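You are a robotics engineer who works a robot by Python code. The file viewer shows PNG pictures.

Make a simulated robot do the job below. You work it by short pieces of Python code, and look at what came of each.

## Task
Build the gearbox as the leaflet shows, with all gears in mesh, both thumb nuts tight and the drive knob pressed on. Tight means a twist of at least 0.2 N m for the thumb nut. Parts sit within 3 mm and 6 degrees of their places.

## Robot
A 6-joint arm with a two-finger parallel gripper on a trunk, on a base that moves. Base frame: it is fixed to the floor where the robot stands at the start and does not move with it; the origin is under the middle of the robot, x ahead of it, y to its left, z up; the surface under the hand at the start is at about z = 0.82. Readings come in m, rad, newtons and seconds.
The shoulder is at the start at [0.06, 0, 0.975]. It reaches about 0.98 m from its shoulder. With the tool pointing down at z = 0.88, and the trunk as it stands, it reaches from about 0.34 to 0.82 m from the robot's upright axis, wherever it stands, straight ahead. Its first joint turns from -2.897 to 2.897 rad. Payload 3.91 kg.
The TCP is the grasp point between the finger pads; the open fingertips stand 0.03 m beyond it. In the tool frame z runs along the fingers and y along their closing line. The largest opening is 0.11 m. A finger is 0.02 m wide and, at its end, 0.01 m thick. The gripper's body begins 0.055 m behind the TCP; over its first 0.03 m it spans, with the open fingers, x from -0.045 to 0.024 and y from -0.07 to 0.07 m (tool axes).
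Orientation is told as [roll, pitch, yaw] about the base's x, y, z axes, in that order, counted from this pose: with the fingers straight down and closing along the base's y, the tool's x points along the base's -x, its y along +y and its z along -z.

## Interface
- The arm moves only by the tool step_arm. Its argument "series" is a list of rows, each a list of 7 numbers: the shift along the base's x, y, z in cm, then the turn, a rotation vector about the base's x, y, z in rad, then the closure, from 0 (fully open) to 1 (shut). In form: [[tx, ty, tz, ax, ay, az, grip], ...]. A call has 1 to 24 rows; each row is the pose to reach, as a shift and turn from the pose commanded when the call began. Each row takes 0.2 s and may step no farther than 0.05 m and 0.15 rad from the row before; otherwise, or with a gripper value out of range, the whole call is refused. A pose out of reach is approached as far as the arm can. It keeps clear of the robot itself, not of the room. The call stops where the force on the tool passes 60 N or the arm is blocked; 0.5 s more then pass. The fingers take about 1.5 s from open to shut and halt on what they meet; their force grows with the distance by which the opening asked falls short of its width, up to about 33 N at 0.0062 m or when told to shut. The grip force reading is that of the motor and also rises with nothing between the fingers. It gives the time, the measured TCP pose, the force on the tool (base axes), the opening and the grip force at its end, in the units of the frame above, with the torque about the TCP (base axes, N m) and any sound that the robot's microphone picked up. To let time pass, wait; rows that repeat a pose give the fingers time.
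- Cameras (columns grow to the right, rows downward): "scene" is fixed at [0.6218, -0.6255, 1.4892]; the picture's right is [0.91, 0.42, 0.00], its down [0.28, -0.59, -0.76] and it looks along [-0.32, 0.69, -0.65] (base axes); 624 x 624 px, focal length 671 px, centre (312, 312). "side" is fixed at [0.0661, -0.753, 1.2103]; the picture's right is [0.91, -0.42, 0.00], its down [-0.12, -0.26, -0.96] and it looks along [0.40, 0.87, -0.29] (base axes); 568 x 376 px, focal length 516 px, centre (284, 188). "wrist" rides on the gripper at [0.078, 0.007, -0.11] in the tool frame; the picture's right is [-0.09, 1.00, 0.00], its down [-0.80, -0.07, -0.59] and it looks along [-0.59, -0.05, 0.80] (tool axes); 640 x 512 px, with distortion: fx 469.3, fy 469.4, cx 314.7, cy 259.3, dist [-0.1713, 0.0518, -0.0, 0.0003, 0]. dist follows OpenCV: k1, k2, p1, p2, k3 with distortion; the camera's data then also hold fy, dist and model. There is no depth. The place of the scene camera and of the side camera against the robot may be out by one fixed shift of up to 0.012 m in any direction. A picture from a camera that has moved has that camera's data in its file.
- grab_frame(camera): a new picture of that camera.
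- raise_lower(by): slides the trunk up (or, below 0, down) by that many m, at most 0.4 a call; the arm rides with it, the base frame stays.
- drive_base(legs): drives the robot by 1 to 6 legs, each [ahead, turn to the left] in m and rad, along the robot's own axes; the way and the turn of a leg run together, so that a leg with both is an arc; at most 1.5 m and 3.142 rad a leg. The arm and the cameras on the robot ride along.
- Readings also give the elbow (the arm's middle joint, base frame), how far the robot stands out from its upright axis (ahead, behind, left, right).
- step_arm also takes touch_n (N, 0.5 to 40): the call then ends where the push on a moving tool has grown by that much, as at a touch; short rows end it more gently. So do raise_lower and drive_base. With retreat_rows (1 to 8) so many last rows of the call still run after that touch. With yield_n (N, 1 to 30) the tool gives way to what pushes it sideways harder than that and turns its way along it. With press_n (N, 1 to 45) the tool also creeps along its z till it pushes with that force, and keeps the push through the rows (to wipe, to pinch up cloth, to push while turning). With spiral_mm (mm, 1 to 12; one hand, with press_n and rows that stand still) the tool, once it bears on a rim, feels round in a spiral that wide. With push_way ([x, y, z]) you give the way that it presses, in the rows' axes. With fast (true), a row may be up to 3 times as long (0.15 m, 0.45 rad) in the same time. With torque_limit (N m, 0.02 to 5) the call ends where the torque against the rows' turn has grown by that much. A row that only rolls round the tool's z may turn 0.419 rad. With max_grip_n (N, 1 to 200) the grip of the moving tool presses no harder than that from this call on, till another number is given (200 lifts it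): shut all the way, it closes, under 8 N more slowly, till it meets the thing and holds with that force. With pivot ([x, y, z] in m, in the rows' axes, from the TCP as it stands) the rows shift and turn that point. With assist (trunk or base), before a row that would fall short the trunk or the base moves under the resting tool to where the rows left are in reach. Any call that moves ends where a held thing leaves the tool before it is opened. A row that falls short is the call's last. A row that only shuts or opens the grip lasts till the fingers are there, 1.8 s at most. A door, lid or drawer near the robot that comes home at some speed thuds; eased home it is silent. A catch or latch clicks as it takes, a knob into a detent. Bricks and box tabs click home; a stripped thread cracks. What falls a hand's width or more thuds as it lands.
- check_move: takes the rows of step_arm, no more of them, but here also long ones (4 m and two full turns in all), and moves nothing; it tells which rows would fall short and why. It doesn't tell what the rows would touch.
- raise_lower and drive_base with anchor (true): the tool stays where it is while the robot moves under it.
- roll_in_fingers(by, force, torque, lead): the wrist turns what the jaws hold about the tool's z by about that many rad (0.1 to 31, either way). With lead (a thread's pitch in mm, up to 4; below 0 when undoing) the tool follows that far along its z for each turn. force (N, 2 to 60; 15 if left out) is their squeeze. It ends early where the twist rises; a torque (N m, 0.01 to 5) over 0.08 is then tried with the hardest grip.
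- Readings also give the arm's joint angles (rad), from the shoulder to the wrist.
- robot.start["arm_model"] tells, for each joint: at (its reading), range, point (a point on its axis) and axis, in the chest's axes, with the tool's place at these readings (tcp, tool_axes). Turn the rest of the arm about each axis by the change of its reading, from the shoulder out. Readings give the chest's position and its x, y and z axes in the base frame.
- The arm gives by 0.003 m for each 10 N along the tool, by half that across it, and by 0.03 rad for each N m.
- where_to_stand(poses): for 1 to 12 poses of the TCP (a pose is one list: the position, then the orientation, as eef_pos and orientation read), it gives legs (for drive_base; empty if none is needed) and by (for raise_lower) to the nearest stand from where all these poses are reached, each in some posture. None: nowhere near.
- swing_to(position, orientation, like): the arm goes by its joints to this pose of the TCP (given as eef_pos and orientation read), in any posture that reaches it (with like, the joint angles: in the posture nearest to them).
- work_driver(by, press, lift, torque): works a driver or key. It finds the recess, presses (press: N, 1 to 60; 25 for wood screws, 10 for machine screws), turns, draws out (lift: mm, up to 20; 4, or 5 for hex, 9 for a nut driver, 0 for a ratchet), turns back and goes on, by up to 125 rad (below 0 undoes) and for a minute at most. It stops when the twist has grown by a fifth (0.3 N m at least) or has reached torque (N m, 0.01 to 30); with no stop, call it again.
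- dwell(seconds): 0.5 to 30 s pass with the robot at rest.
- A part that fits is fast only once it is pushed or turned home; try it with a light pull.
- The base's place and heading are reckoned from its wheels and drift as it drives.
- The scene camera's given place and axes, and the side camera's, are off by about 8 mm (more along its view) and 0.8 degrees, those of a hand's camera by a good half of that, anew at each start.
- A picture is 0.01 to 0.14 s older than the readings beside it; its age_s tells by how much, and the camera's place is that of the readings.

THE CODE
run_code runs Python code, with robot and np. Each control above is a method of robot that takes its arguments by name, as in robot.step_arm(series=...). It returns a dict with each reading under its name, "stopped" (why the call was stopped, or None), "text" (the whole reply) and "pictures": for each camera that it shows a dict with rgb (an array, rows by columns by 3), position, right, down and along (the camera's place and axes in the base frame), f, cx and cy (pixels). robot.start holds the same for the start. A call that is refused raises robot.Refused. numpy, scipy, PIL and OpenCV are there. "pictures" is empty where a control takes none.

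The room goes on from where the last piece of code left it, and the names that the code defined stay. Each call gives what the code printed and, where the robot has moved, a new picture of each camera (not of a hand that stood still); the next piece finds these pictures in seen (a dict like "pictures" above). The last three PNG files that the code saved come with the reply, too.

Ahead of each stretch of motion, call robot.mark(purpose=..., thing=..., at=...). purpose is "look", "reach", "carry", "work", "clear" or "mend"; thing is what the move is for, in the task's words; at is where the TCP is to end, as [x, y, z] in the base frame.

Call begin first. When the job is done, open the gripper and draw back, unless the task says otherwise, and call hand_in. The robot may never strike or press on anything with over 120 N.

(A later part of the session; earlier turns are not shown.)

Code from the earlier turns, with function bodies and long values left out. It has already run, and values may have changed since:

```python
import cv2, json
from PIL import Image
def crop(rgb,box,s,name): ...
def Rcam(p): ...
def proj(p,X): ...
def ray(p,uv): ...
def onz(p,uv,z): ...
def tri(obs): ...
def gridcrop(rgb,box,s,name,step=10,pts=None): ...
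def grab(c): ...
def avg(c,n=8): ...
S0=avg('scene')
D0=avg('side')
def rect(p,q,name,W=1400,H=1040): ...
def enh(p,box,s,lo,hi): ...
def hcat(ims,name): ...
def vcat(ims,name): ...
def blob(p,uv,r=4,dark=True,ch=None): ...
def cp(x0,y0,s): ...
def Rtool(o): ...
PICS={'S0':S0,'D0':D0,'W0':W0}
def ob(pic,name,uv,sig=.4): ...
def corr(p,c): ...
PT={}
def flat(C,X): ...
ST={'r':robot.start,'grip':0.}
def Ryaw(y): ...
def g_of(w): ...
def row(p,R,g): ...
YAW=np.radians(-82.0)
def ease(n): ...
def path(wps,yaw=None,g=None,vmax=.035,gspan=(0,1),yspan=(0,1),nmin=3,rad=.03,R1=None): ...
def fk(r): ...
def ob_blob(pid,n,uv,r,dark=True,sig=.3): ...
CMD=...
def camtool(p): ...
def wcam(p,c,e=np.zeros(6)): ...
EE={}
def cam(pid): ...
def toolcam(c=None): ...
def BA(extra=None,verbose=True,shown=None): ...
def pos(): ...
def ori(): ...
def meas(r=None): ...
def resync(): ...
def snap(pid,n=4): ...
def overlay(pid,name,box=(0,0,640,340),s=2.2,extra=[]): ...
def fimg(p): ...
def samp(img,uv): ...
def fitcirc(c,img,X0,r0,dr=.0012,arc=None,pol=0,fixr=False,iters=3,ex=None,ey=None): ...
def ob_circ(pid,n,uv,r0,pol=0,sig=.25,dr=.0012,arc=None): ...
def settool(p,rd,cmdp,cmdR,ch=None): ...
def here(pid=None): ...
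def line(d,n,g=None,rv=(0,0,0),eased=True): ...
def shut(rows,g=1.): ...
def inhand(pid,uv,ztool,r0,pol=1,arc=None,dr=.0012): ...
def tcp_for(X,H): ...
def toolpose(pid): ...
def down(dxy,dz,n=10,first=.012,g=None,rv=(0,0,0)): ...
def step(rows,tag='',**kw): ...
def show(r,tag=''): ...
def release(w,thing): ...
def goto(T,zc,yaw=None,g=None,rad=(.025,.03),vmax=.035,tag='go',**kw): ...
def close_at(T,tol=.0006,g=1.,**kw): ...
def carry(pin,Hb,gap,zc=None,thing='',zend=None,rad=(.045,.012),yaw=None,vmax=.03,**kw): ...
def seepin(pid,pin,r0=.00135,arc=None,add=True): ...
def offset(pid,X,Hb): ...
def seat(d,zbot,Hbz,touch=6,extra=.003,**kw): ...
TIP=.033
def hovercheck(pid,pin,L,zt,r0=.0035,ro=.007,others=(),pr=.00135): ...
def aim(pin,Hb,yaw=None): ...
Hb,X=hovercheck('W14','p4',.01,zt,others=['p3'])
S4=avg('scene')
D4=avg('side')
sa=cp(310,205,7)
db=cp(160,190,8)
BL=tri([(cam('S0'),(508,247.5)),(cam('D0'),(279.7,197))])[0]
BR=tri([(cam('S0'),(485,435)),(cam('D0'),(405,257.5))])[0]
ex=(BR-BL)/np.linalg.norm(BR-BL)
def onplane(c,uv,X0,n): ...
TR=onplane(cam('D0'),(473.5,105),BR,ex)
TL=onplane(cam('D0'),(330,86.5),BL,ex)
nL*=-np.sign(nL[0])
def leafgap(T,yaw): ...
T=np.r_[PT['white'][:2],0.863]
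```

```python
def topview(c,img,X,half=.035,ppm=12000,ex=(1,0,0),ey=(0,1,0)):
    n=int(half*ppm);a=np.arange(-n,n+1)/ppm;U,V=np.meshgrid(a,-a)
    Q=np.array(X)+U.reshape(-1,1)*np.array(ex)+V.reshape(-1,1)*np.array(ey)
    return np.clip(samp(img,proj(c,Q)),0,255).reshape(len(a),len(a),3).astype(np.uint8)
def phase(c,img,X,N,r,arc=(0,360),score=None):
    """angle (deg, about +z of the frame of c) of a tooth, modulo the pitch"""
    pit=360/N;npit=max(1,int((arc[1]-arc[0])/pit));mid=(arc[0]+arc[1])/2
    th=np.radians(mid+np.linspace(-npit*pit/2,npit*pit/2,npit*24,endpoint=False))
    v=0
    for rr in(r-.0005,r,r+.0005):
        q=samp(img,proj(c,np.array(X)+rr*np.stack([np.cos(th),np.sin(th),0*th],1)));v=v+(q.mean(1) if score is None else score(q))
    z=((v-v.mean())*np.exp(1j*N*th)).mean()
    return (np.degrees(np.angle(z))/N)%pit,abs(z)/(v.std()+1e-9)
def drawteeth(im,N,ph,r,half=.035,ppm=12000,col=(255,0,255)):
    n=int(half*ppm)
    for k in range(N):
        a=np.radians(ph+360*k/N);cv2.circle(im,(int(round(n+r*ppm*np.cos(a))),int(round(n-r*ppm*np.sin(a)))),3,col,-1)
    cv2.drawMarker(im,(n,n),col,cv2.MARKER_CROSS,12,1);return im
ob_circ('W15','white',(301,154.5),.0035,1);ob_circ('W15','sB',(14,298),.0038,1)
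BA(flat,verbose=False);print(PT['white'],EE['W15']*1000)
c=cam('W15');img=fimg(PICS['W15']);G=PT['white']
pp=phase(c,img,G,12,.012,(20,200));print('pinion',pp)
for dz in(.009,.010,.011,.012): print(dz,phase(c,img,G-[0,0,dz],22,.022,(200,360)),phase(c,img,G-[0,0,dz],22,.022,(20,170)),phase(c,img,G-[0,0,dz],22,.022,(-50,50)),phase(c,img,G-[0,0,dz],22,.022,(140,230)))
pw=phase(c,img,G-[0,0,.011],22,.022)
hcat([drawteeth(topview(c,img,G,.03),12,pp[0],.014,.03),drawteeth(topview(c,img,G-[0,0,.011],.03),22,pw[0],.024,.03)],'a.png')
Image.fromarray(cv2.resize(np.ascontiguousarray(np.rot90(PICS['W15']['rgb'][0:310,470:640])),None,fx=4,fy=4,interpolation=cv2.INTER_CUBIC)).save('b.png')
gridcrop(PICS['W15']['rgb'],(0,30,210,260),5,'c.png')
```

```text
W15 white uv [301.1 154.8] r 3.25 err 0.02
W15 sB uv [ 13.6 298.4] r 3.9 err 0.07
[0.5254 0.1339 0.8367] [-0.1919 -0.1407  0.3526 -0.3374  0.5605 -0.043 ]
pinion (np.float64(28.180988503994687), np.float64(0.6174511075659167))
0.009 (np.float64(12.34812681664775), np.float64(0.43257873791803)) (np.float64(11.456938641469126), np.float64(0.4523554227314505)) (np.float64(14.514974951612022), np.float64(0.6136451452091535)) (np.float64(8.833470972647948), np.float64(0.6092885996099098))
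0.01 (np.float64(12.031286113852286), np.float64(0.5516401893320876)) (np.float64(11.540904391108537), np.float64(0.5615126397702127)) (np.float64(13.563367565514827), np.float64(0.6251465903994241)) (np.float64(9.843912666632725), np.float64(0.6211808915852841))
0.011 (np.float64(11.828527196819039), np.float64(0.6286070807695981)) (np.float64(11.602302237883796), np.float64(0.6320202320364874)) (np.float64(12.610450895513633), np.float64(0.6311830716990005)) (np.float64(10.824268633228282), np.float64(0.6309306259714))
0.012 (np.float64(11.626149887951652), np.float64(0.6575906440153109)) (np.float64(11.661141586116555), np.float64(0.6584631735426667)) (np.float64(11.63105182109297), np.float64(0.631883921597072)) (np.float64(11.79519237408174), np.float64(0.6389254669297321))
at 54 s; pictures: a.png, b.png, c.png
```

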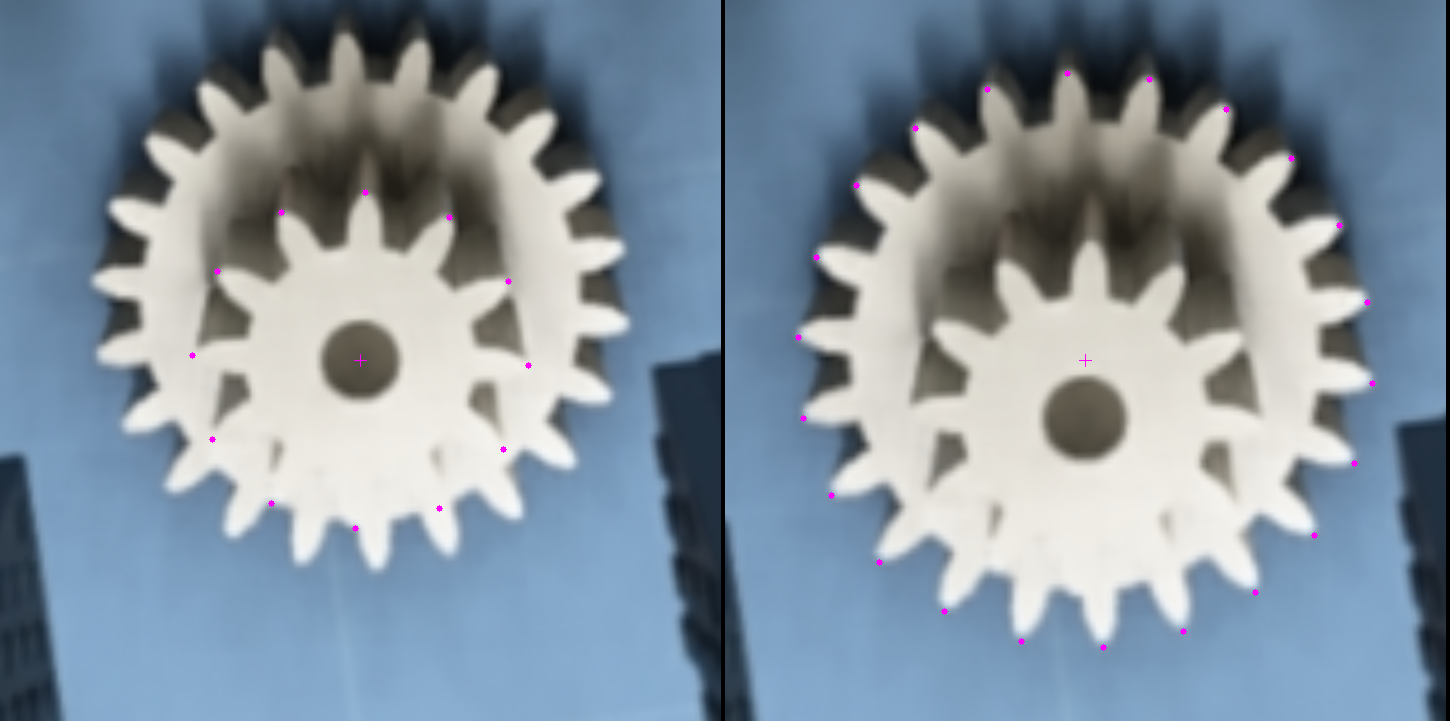

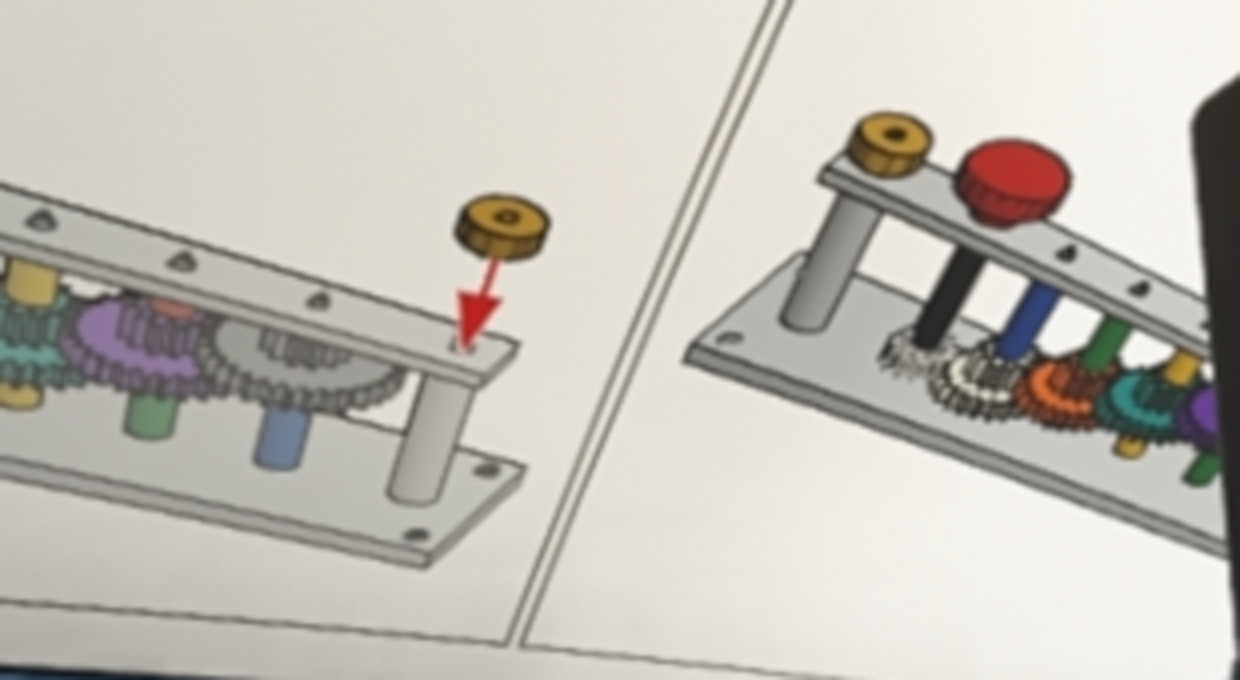

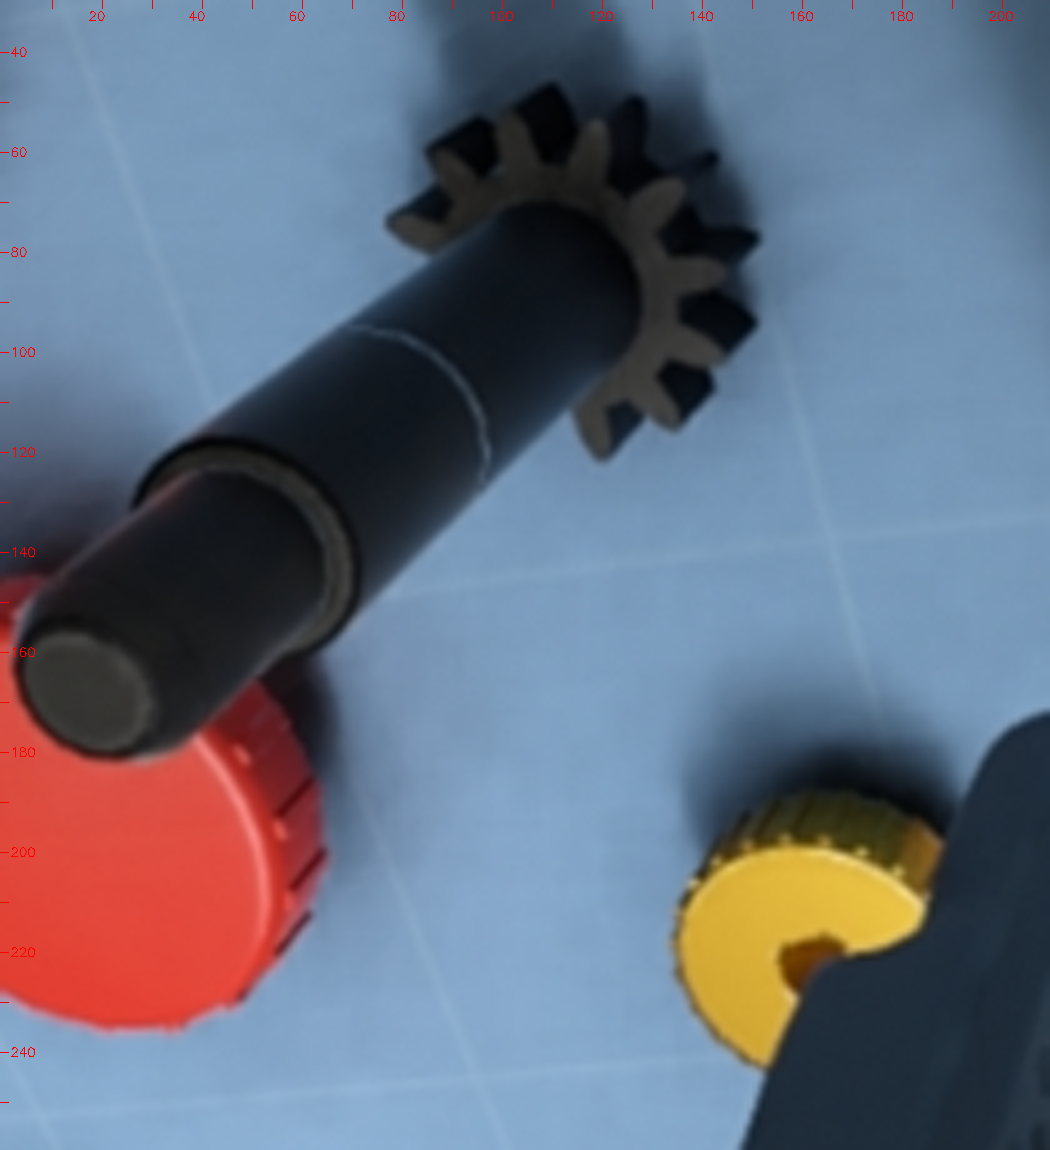

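```python
def descend_to(T,tp,yaw=None,n=4,touch=4,k=.7,g=None):
    d=np.array(T)-tp
    rv=np.zeros(3) if yaw is None else (Ryaw(yaw)*CMD['R'].inv()).as_rotvec()
    if yaw is not None: ST['yaw']=yaw
    n=max(n,int(np.ceil(np.linalg.norm(rv)/.1))+1)
    dz=T[2]-(pos()[2]+tp[2])/2
    rows=[]
    for i in range(1,n+1):
        f=min(1,i/(n-1.));rows.append([d[0]*k*f*100,d[1]*k*f*100,dz*i/n*100,*(rv*f),ST['grip'] if g is None else g])
    return step(rows,'down',touch_n=touch)
def gripyaw(ph,near=YAW,pit=30.):
    a=np.degrees(near)+90;return np.radians(a+((ph+pit/2-a+pit/2)%pit-pit/2)-90)
yg=gripyaw(pp[0]);print(np.degrees(yg))
r=descend_to(np.r_[G[:2],G[2]-.010+TIP],here('W15'),yg)
if not r['stopped']:
    step([[0,0,0,0,0,0,1.]],'shut')
    snap('W16');zt=here('W16')[2]-G[2];H=inhand('W16',None,zt,.00325,dr=.002)
    gridcrop(PICS['W16']['rgb'],(200,90,400,280),5,'a.png',10,proj(toolcam(),[H]))
```

```text
-76.81901149600532
down t 55.3 F [-0.3, -1.0, 0.2] M [0.03, 0.0, 0.04] w 0.0428 gf 0.0 | stop: -
    meas [0.5259 0.1359 0.8588] yaw -77.0 meas-cmd mm [ 0.6  1.7 -0.6] mrad [ 2.7 -0.1 -2.9] chest z 0.894
shut t 56.1 F [0.3, 1.5, 0.8] M [-0.01, 0.02, -0.01] w 0.0256 gf 32.6 | stop: -
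    ['mean force: [-0.18, 0.34, 0.41]']
    meas [0.5255 0.1352 0.8581] yaw -77.1 meas-cmd mm [ 0.2  0.9 -1.4] mrad [ 1.9  0.5 -4.3] chest z 0.894
inhand [-1.68 -0.28 21.7 ] r 3.28 err 0.02
at 56 s; pictures: scene, wrist, side, a.png
```

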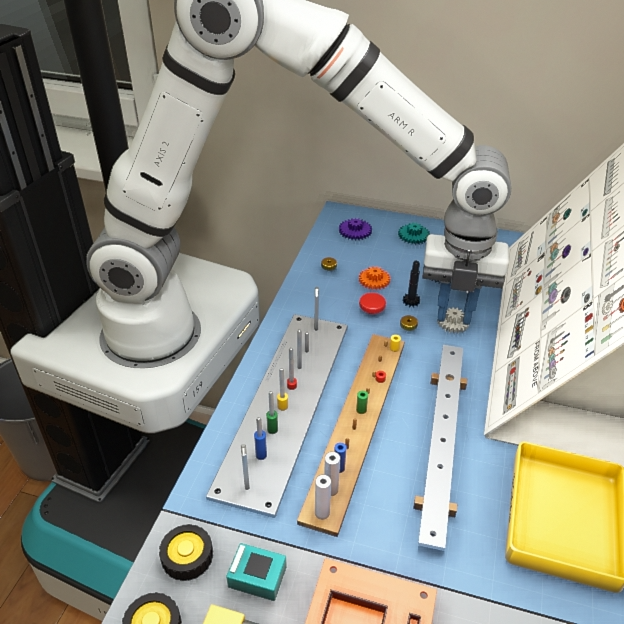

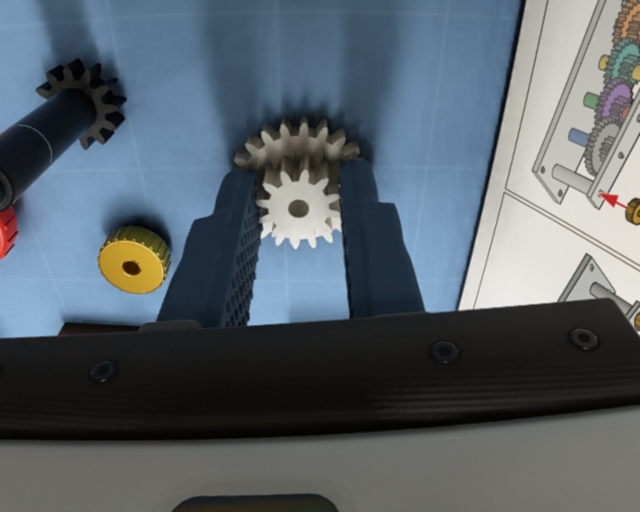

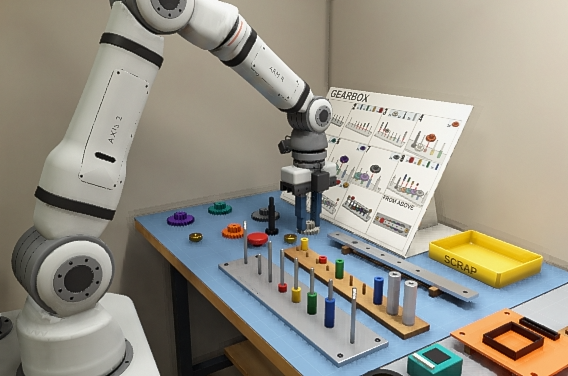

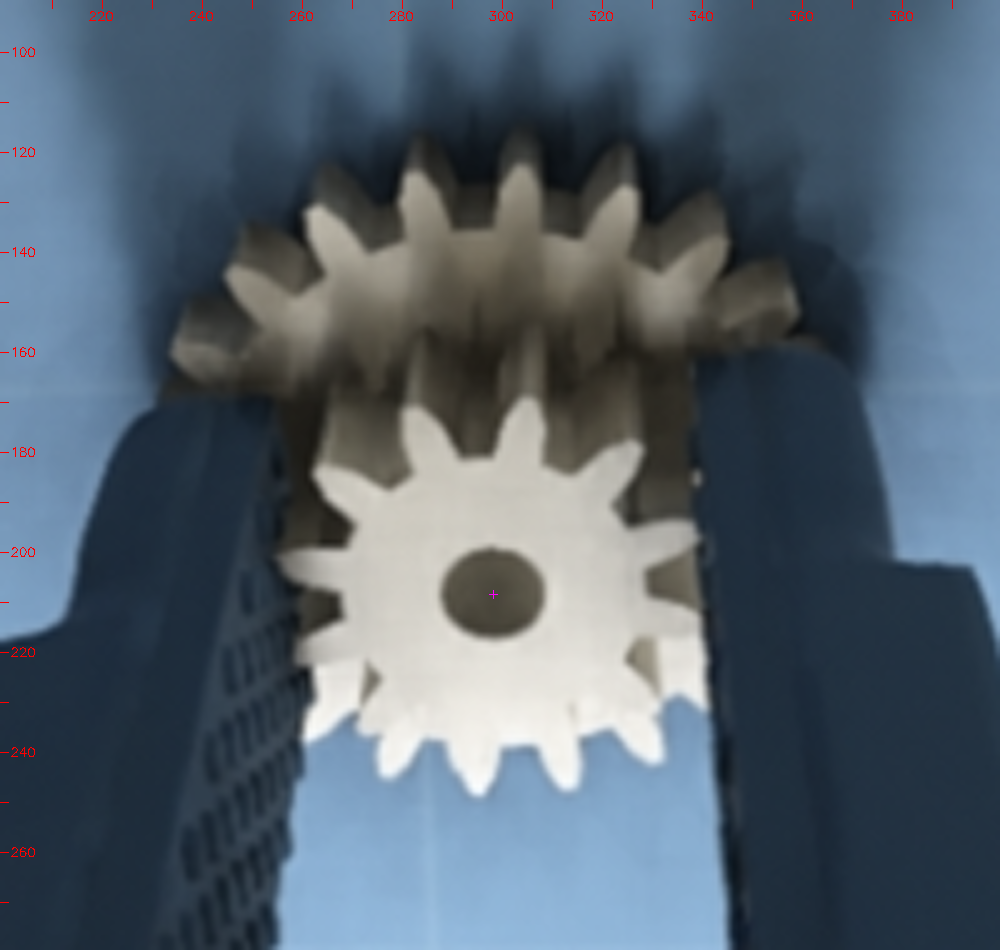

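```python
Hb=H+[0,0,.02]
carry('p3',Hb,.018,thing='white gear',zend=.826+Hb[2],yspan=(.2,.9),rad=(.06,.014),vmax=.035)
snap('W17');H=inhand('W17',None,zt,.00325,dr=.002);Hb=H+[0,0,.02]
overlay('W17','a.png',(160,0,440,280),4)
```

```text
carry t 59.3 F [0.0, 0.0, -0.1] M [0.0, 0.01, 0.01] w 0.0256 gf 33.1 | stop: -
    meas [ 0.3593 -0.0538  0.9527] yaw -82.0 meas-cmd mm [ 0.5 -1.1 -2.8] mrad [ 4.2  4.5 -0.4] chest z 0.894
inhand [-1.72 -0.29 21.7 ] r 3.23 err 0.02
at 59 s; pictures: scene, wrist, side, a.png
```

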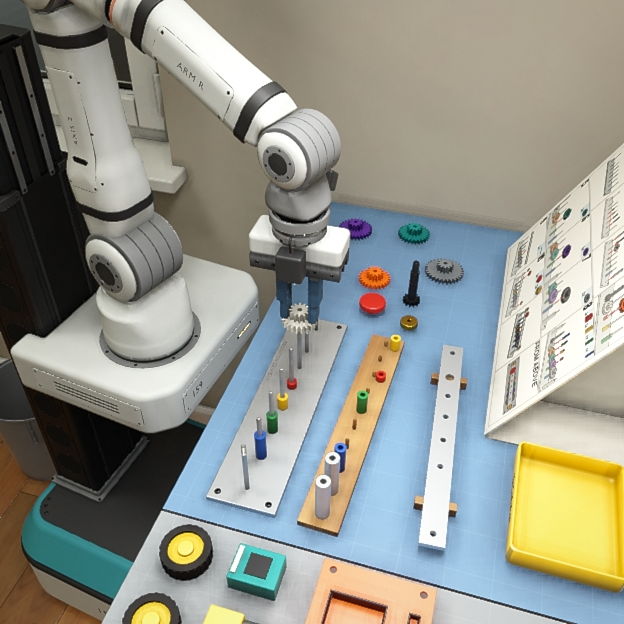

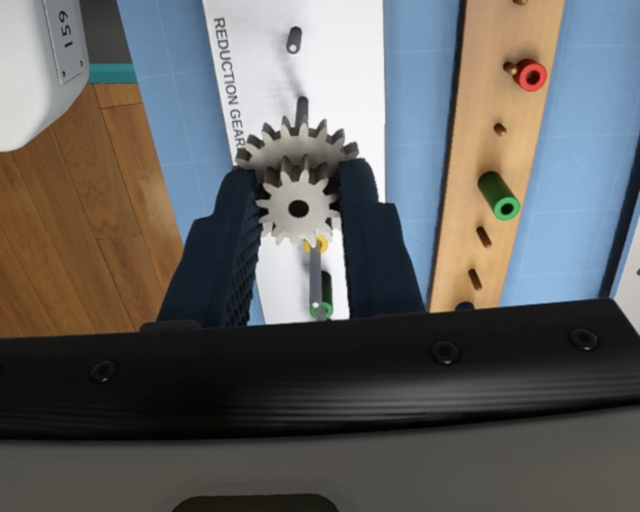

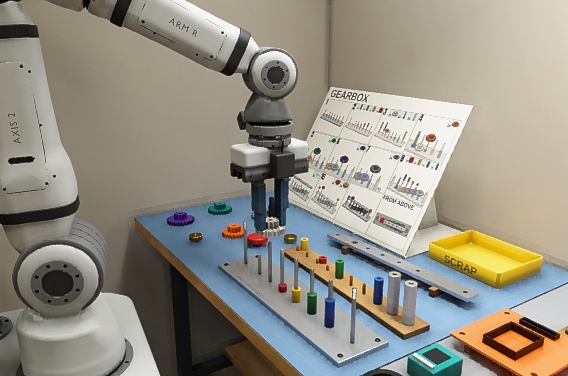

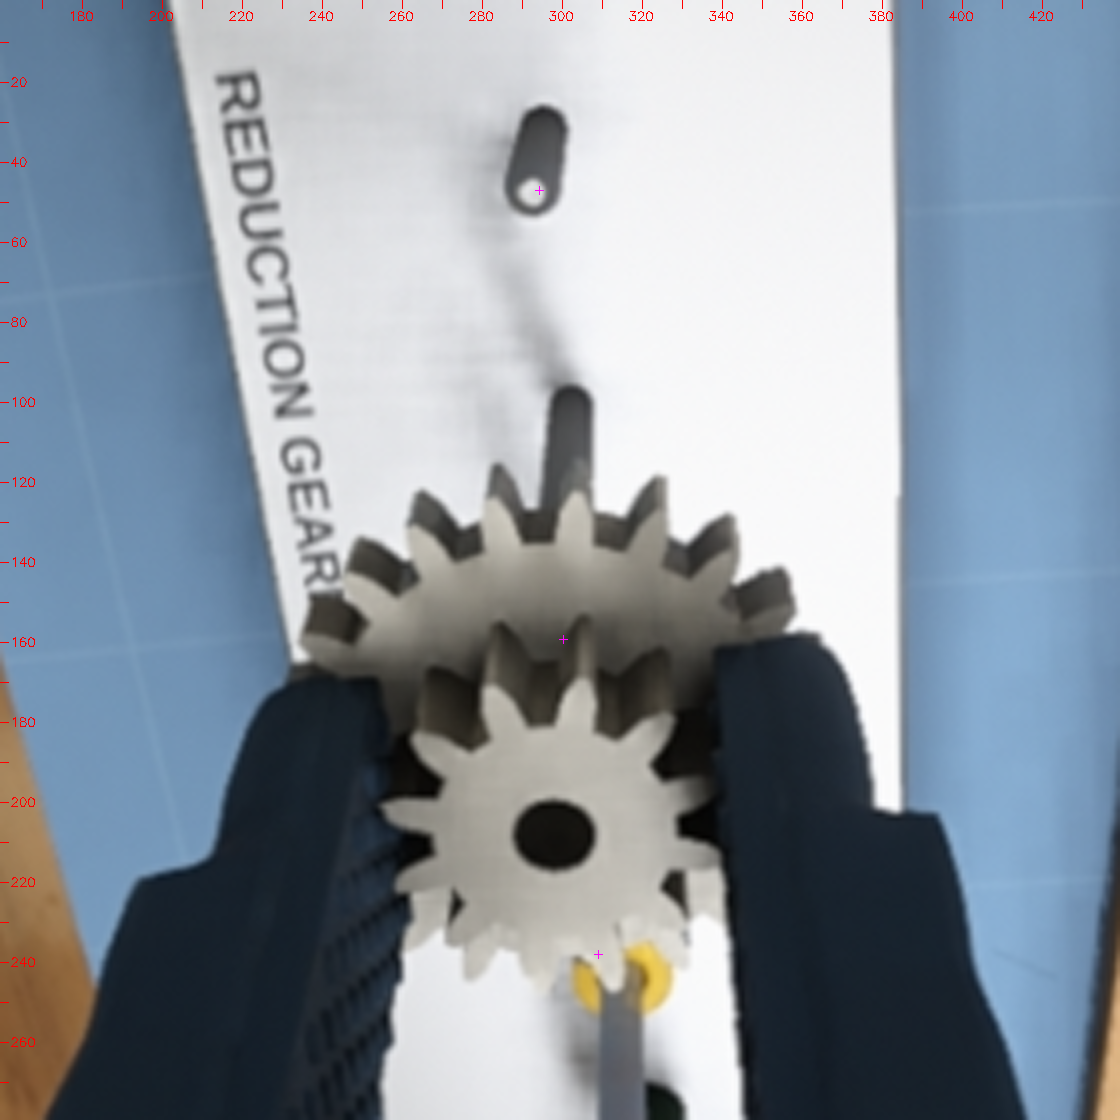

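```python
seepin('W17','p2');seepin('W17','p5')
def flat(C,X):
    r=[]
    for g in (['sA','sB','sC','sD'],['h1','h2','h3','h4','h5','h6','h8'],['p3','p4','p5','p6','p7'],['p1','p8'],['white','orange','teal','purple']):
        z=np.array([X[n][2] for n in g]);r+=list((z-z.mean())/.0002)
    Pn=np.array([X['p%d'%i][:2] for i in range(1,9)]);m=Pn.mean(0);u=Pn[-1]-Pn[0];u/=np.linalg.norm(u)
    r+=list(((Pn-m)@np.array([-u[1],u[0]]))/.0001)
    return np.array(r)
BA(flat,verbose=False)
for i in range(1,9): print(i,PT['p%d'%i],round(np.linalg.norm(PT['p%d'%i][:2]-PT['p%d'%max(i-1,1)][:2])*1000,2))
print(EE['W17']*1000);d1=offset('W17',PT['p3'],Hb);d2=aim('p3',Hb)
dd=.4*d1[:2]+.6*d2[:2];print(dd)
if np.abs(d1[:2]).max()<.002: seat(dd,.826,Hb[2],touch=8,extra=.002)
```

```text
p2 seen-model mm [-0.76 -0.3   0.  ] r 1.29 err 0.02
p5 seen-model mm [-0.65  0.52  0.  ] r 1.45 err 0.02
1 [0.3478 0.0255 0.9051] 0.0
2 [ 0.3541 -0.0208  0.8616] 46.63
3 [ 0.3587 -0.0544  0.8958] 33.95
4 [ 0.3635 -0.09    0.8958] 35.89
5 [ 0.3685 -0.1275  0.8957] 37.88
6 [ 0.3739 -0.167   0.8958] 39.83
7 [ 0.3795 -0.2084  0.8958] 41.79
8 [ 0.3859 -0.2559  0.9052] 47.94
[ 0.498  -0.1409  0.2123 -0.2032 -0.3008  0.1161]
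part-pin mm [ 0.76 -1.   15.49]
cmd-want mm [0.15 0.03]
[ 0.0004 -0.0004]
down t 63.2 F [0.3, -0.8, -0.4] M [0.0, 0.02, -0.01] w 0.0256 gf 32.7 | stop: -
    meas [ 0.3582 -0.053   0.8685] yaw -82.0 meas-cmd mm [-0.2 -0.6  0. ] mrad [ 3.6  3.2 -0.2] chest z 0.894
bottom above seat mm 0.8
at 63 s; pictures: scene, wrist, side
```

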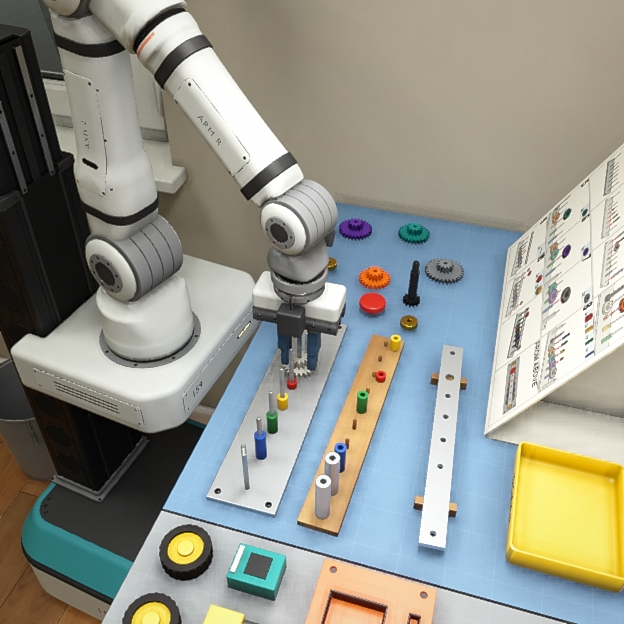

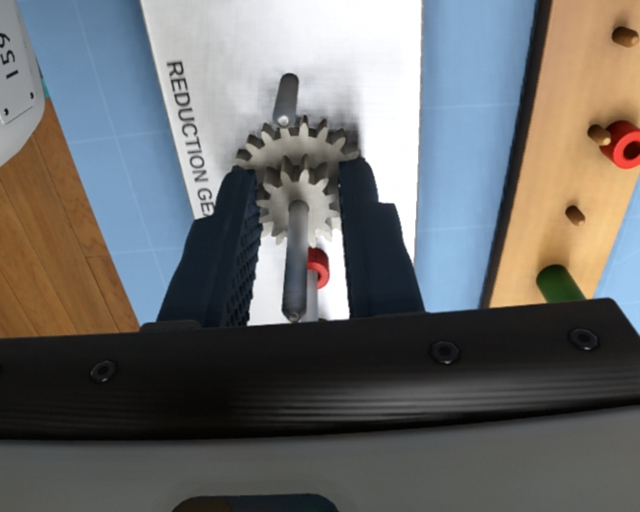

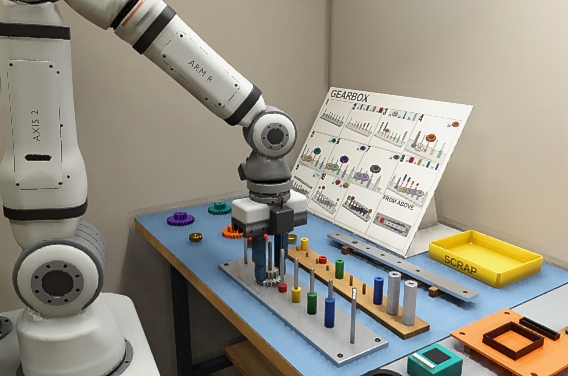

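```python
release(.040,'white gear')
snap('W18');c=cam('W18');img=fimg(PICS['W18'])
ob_circ('W18','p2',(284,121),.00135,-1,dr=.0007)
dz=PT['white'][2]
Gw=np.r_[PT['p3'][:2],.826+.008]
phW=phase(c,img,Gw,22,.022,(40,155));phWp=phase(c,img,Gw+[0,0,.012],12,.012,(20,175));print('wheel',phW,'pinion',phWp)
# shaft
ob('S0','shaft',sa(745,405),.7);ob('D0','shaft',db(891,61),.7)
ob_circ('W15','shaft',(17,167.5),.0035,-1)
ob_circ('W16','nutB',(131,267.5),.003,1);ob('S0','nutB',sa(694,809),.5)
BA(flat,verbose=False);print(PT['shaft'],PT['nutB'],PT['p2'],PT['white'])
ims=[drawteeth(topview(c,img,Gw,.03,8000),22,phW[0],.024,.03,8000)]
for k in('W15','W16'):
    c=cam(k);img=fimg(PICS[k]);Xs=np.r_[PT['shaft'][:2],PT['white'][2]-.012]
    warm=lambda q:q[:,0]-.6*q[:,2]
    phS=phase(c,img,Xs,12,.012,(-60,130),warm);print(k,phS,phase(c,img,Xs,12,.012,(-60,10),warm),phase(c,img,Xs,12,.012,(60,130),warm))
    ims.append(drawteeth(topview(c,img*1.8,Xs,.03,8000),12,phS[0],.014,.03,8000))
hcat(ims,'a.png')
```

```text
open t 63.7 F [-0.3, 0.0, -0.6] M [-0.01, 0.02, -0.04] w 0.0406 gf 0.1 | stop: -
    ['mean force: [0.11, 0.44, -0.07]']
    meas [ 0.3582 -0.0529  0.868 ] yaw -82.0 meas-cmd mm [-0.2 -0.5 -0.5] mrad [-0.9  1.7 -0. ] chest z 0.894
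W18 p2 uv [282.5 120.9] r 1.29 err 0.04
wheel (np.float64(7.31367759364447), np.float64(0.6303218523116536)) pinion (np.float64(24.734672082986926), np.float64(0.5956721352059735))
W15 shaft uv [ 17.3 167.6] r 3.48 err 0.04
W16 nutB uv [130.9 267.7] r 3.31 err 0.07
[0.4516 0.1544 0.8946] [0.4671 0.097  0.8306] [ 0.354  -0.0207  0.8615] [0.5253 0.1341 0.8369]
W15 (np.float64(7.318365930700987), np.float64(0.6681497997818079)) (np.float64(7.172480059260998), np.float64(0.6754750519358542)) (np.float64(7.183878123789242), np.float64(0.6831506023500671))
W16 (np.float64(5.811642768120994), np.float64(0.6386629445609954)) (np.float64(6.000781046477055), np.float64(0.6799076086912529)) (np.float64(6.1456031308218675), np.float64(0.6559248778435476))
at 64 s; pictures: scene, wrist, side, a.png
```

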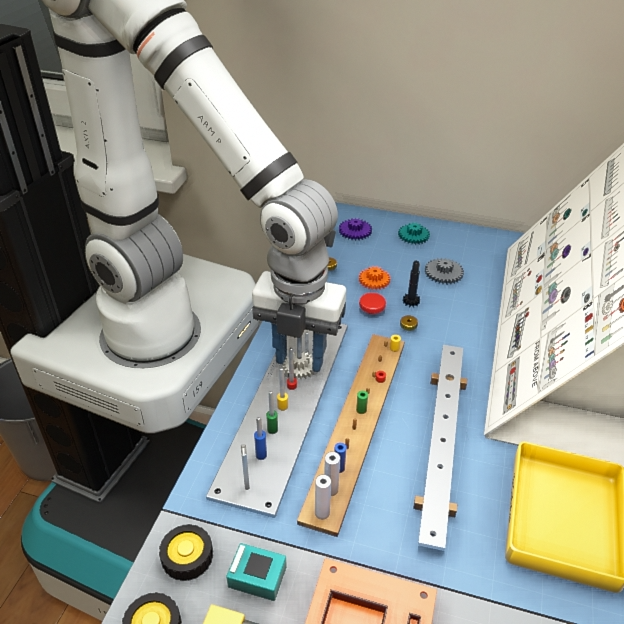

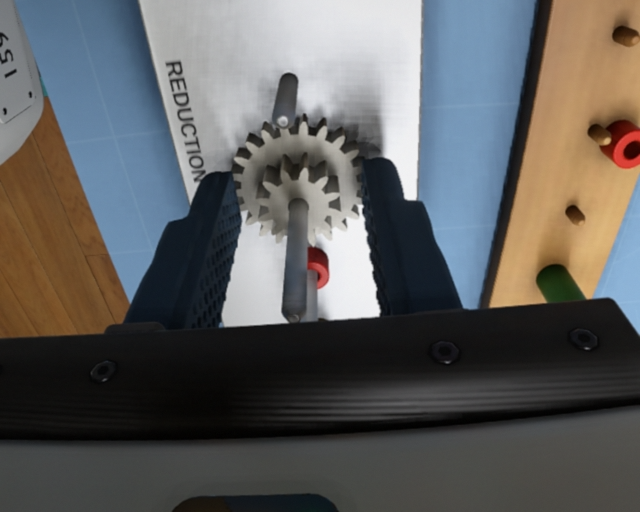

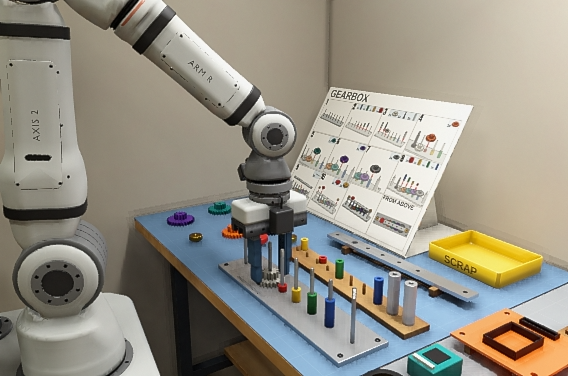

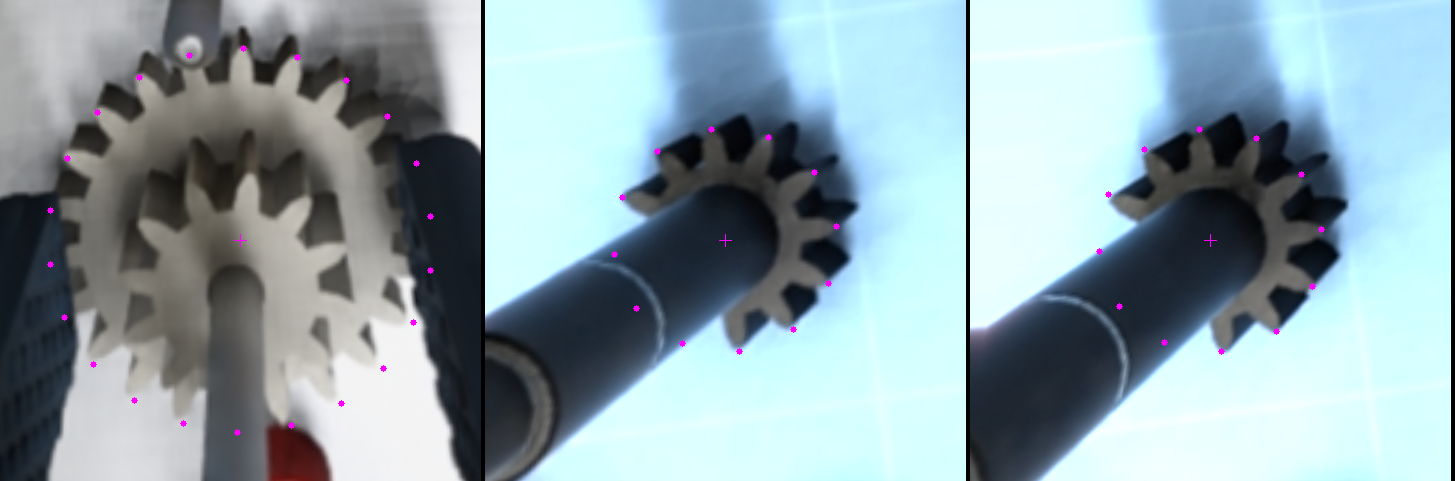

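```python
ALPHA=np.degrees(np.arctan2(*(PT['p8']-PT['p1'])[1::-1]));print(ALPHA)
def mesh_phase(ph_fixed,Nf,Nn,dir_f_to_n):
    """tooth phase (deg) that the new gear needs"""
    uf=(ph_fixed-dir_f_to_n)/(360/Nf);return (dir_f_to_n+180+(.5-uf)*(360/Nn))%(360/Nn)
def wrapd(a,p): return (a+p/2)%p-p/2
need=mesh_phase(phW[0],22,12,ALPHA+180);turn=wrapd(need-6.5,30);print(need,turn)
yg=YAW-np.radians(turn)
T=np.r_[PT['shaft'][:2],0.889]
robot.mark(purpose='reach',thing='drive shaft',at=T.tolist())
goto(T,0.975,yg,g=g_of(.034),rad=(.035,.03),gspan=(.3,.7),vmax=.035)
snap('W19');overlay('W19','a.png',(180,60,420,330),4)
```

```text
-82.28222773431492
8.458612497759532 1.9586124977595318
go t 67.3 F [0.1, -0.5, -0.5] M [0.01, 0.02, -0.01] w 0.0343 gf 0.2 | stop: -
    meas [0.4513 0.1553 0.8889] yaw -84.1 meas-cmd mm [-0.3  1.  -0.1] mrad [ 2.6  4.5 -3.1] chest z 0.894
at 67 s; pictures: scene, wrist, side, a.png
```

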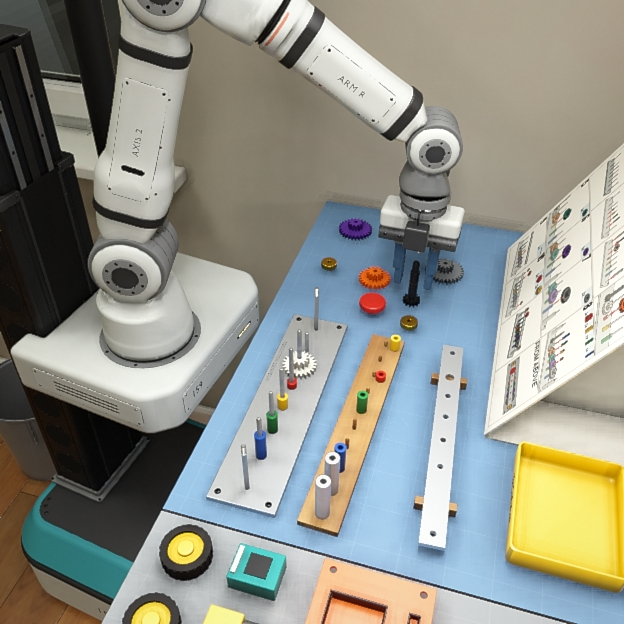

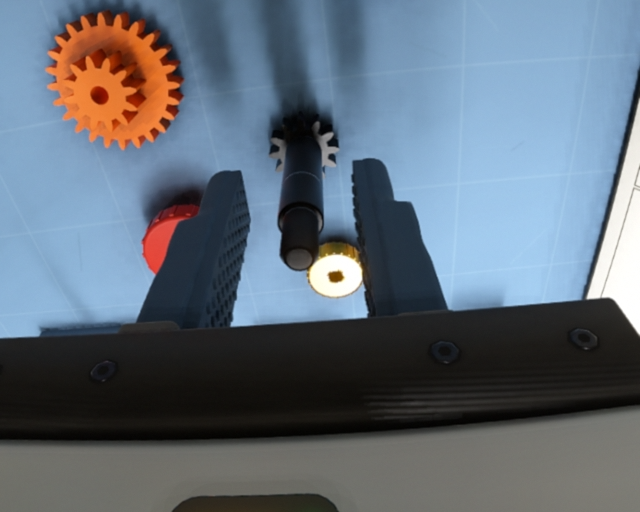

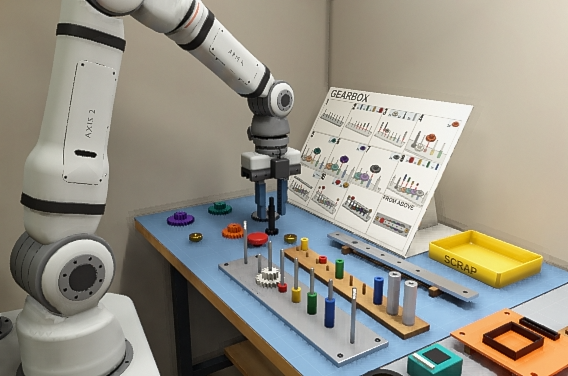

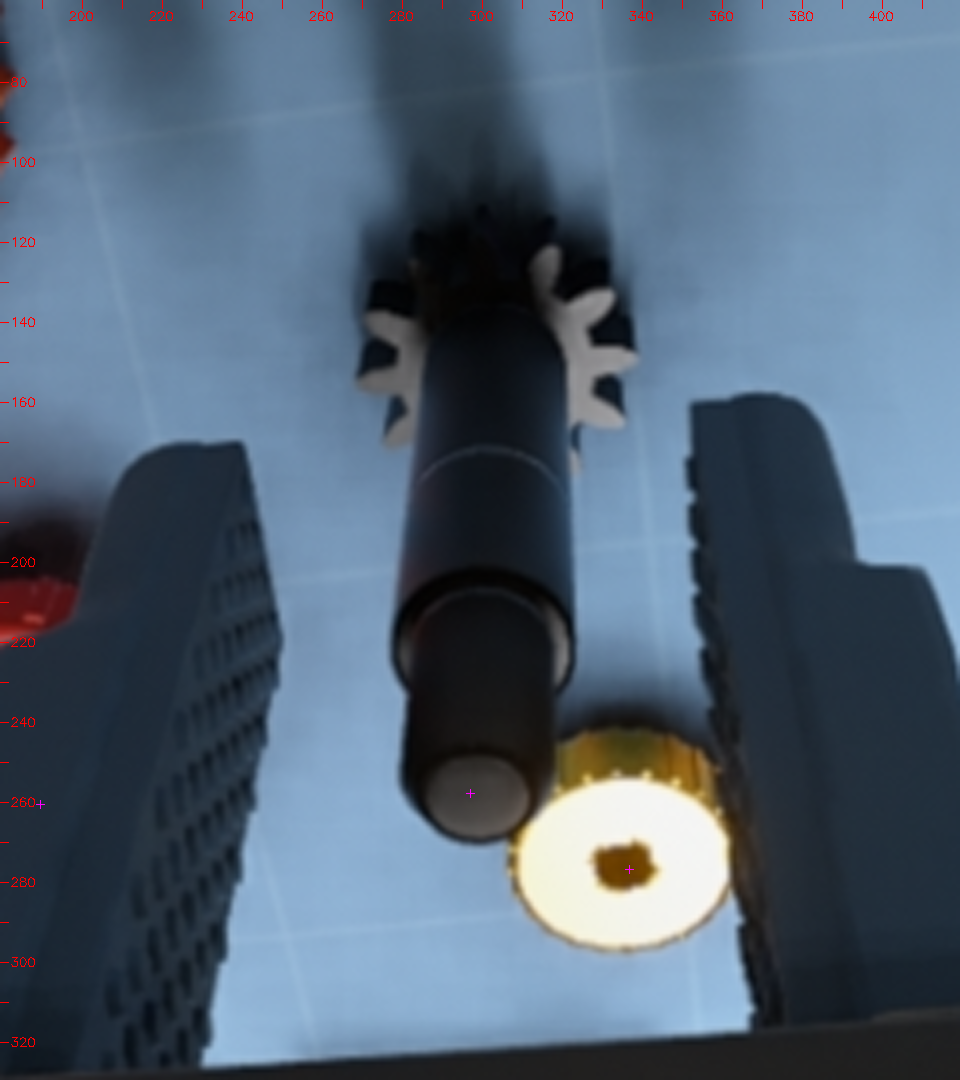

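```python
ob_circ('W19','shaft',(299,258.5),.0035,-1);ob_circ('W19','orange',(99.5,95),.00325,1);ob_circ('W19','nutB',(335.3,276),.0032,1,sig=.4)
BA(flat,verbose=False);print(PT['shaft'],PT['orange'],PT['nutB'],EE['W19']*1000)
zt=here('W19')[2]-PT['shaft'][2];H=inhand('W19',(299,258.5),zt,.0035,pol=-1)
step([[0,0,0,0,0,0,1.]],'shut')
snap('W20');H=inhand('W20',None,zt,.0035,pol=-1,dr=.002)
LS=PT['shaft'][2]-(PT['white'][2]-.02);print('length',LS)
def gearfit(c,img,X,N,r,arcs,score=None):
    """centre and phase from the phases of separate arcs"""
    X=np.array(X,float);pit=360/N
    for it in range(3):
        A=[];b=[];p0=None
        for a in arcs:
            ph,q=phase(c,img,X,N,r,a,score);p0=ph if p0 is None else p0
            m=np.radians(np.mean(a));A.append([1,-np.sin(m)/r,np.cos(m)/r]);b.append(np.radians(p0+wrapd(ph-p0,pit)))
        A=np.array(A+[[0,.03/r,0],[0,0,.03/r]]);s=np.linalg.lstsq(A,np.array(b+[0,0]),rcond=None)[0]
        X[:2]+=s[1:]
    return X,np.degrees(s[0])%pit
tc=toolcam();img=fimg(PICS['W20'])
Xp,phT=gearfit(tc,img,[H[0],H[1],zt+LS-.008],12,.012,[(40,130),(230,320)]);print(Xp*1000,phT)
hcat([drawteeth(topview(tc,img*1.5,Xp,.03,10000),12,phT,.014,.03,10000),cv2.resize(PICS['W20']['rgb'][90:290,220:380],None,fx=3,fy=3)],'a.png')
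```

```text
W19 shaft uv [299.  258.6] r 3.34 err 0.03
W19 orange uv [99.1 95.1] r 3.28 err 0.02
W19 nutB uv [335.7 276.4] r 3.31 err 0.08
[0.4523 0.1548 0.8955] [0.3811 0.1818 0.8373] [0.4667 0.0971 0.8304] [ 0.1784 -0.0669 -0.0595 -0.108  -0.4129  0.0615]
inhand [-0.35  0.78 -6.81] r 3.31 err 0.03
shut t 68.0 F [0.1, 0.2, -0.7] M [0.01, 0.02, 0.02] w 0.0131 gf 32.5 | stop: -
    ['mean force: [-0.19, 0.29, -0.05]']
    meas [0.4516 0.1555 0.8888] yaw -84.1 meas-cmd mm [-0.1  1.1 -0.2] mrad [ 3.1  3.2 -3.1] chest z 0.894
inhand [-0.62 -0.11 -6.81] r 3.35 err 0.03
length 0.07825929800279785
[-1.6093 -0.1122 63.4517] 28.43553183259673
at 68 s; pictures: scene, wrist, side, a.png
```

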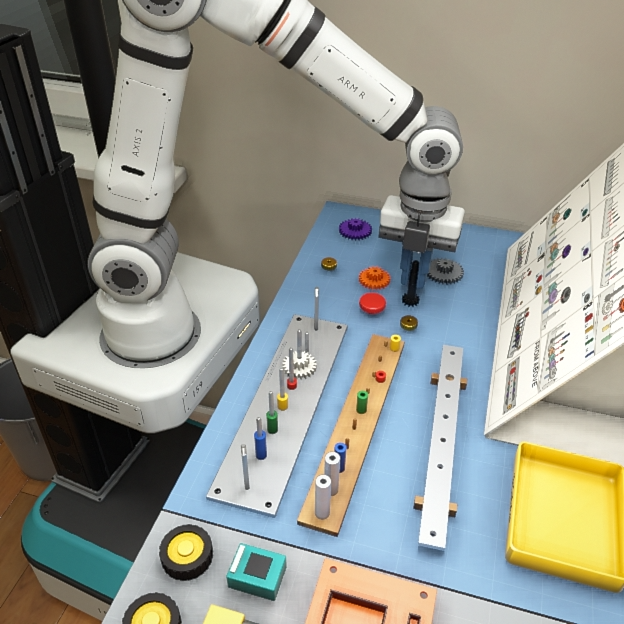

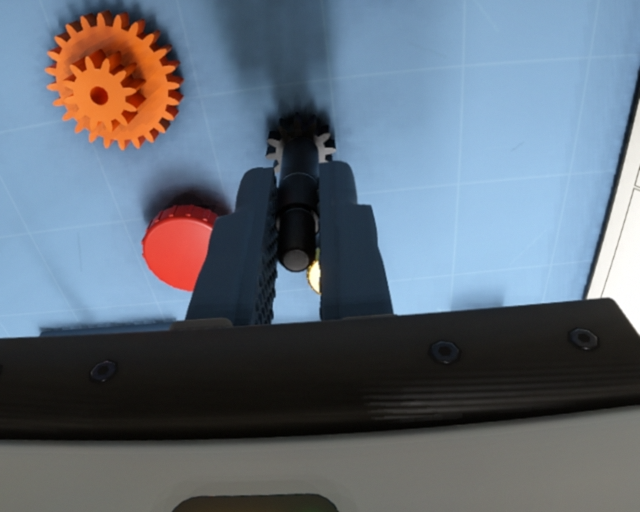

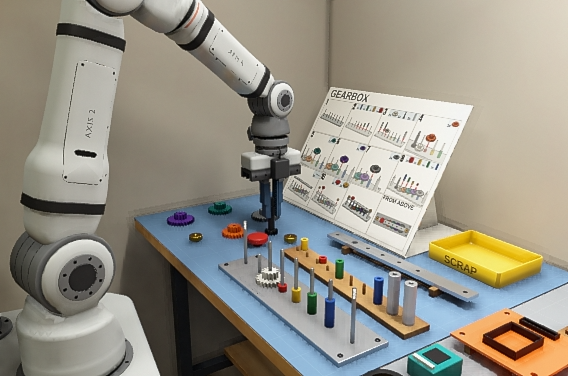

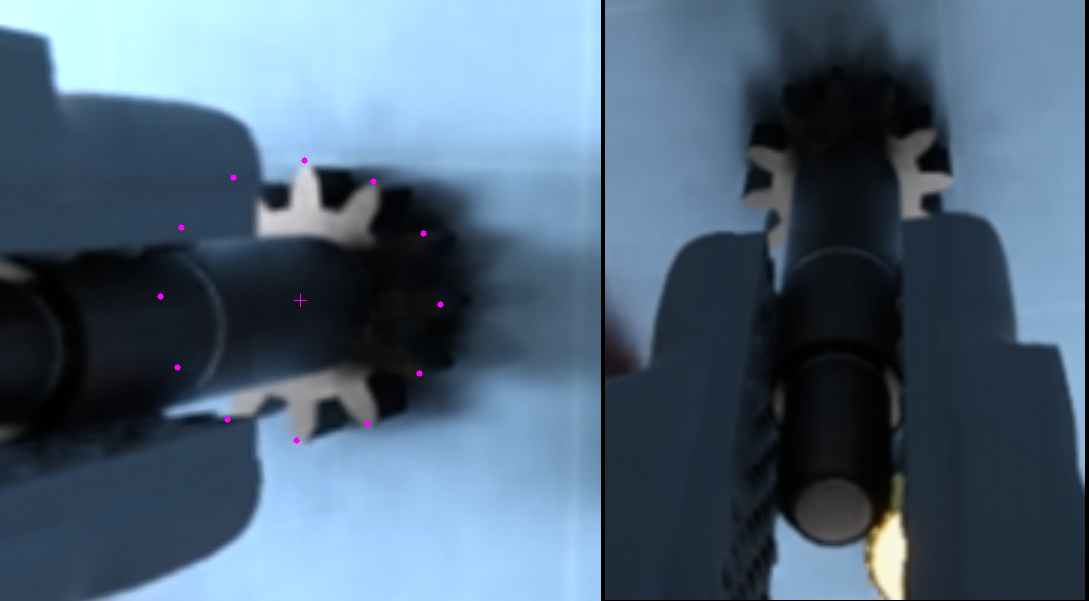

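```python
for z in(.8235,.8253,.827):
    out=[]
    for k,arcs,sc_ in[('W15',[(-60,10),(5,70),(60,130)],warm),('W16',[(-60,10),(5,70),(60,130)],warm),('W19',[(-40,60),(130,230)],None)]:
        X,ph=gearfit(cam(k),fimg(PICS[k]),np.r_[PT['shaft'][:2],z],12,.012,arcs,sc_);out.append(((X-PT['shaft'])[:2]*1000).round(1).tolist())
    print(z,out)
ys=np.radians(-90+wrapd(need+phT-180+90-8,30)+8);print('yaw',np.degrees(ys))
Hb=np.array([-.0011,-.0001,zt+LS])
carry('p2',Hb,.018,zc=.995,thing='drive shaft',zend=.826+Hb[2],yaw=ys,rad=(.06,.02),vmax=.035)
snap('W21');H=inhand('W21',None,zt,.0035,pol=-1,dr=.002)
overlay('W21','a.png',(160,0,440,280),4)
```

```text
0.8235 [[-1.4, -0.7], [-1.4, -1.1], [0.1, -1.6]]
0.8253 [[-0.6, -0.2], [-0.5, -0.4], [0.1, -0.8]]
0.827 [[0.1, 0.3], [0.3, 0.2], [0.0, -0.2]]
yaw -83.10585566964374
carry t 71.1 F [-0.3, 0.0, -0.2] M [-0.01, -0.01, -0.03] w 0.013 gf 33.8 | stop: -
    meas [ 0.3531 -0.0185  0.9496] yaw -83.1 meas-cmd mm [-0.9  1.1 -1.4] mrad [-0.5 -0.4  0. ] chest z 0.894
inhand [-0.53 -0.01 -6.81] r 3.32 err 0.05
at 71 s; pictures: scene, wrist, side, a.png
```

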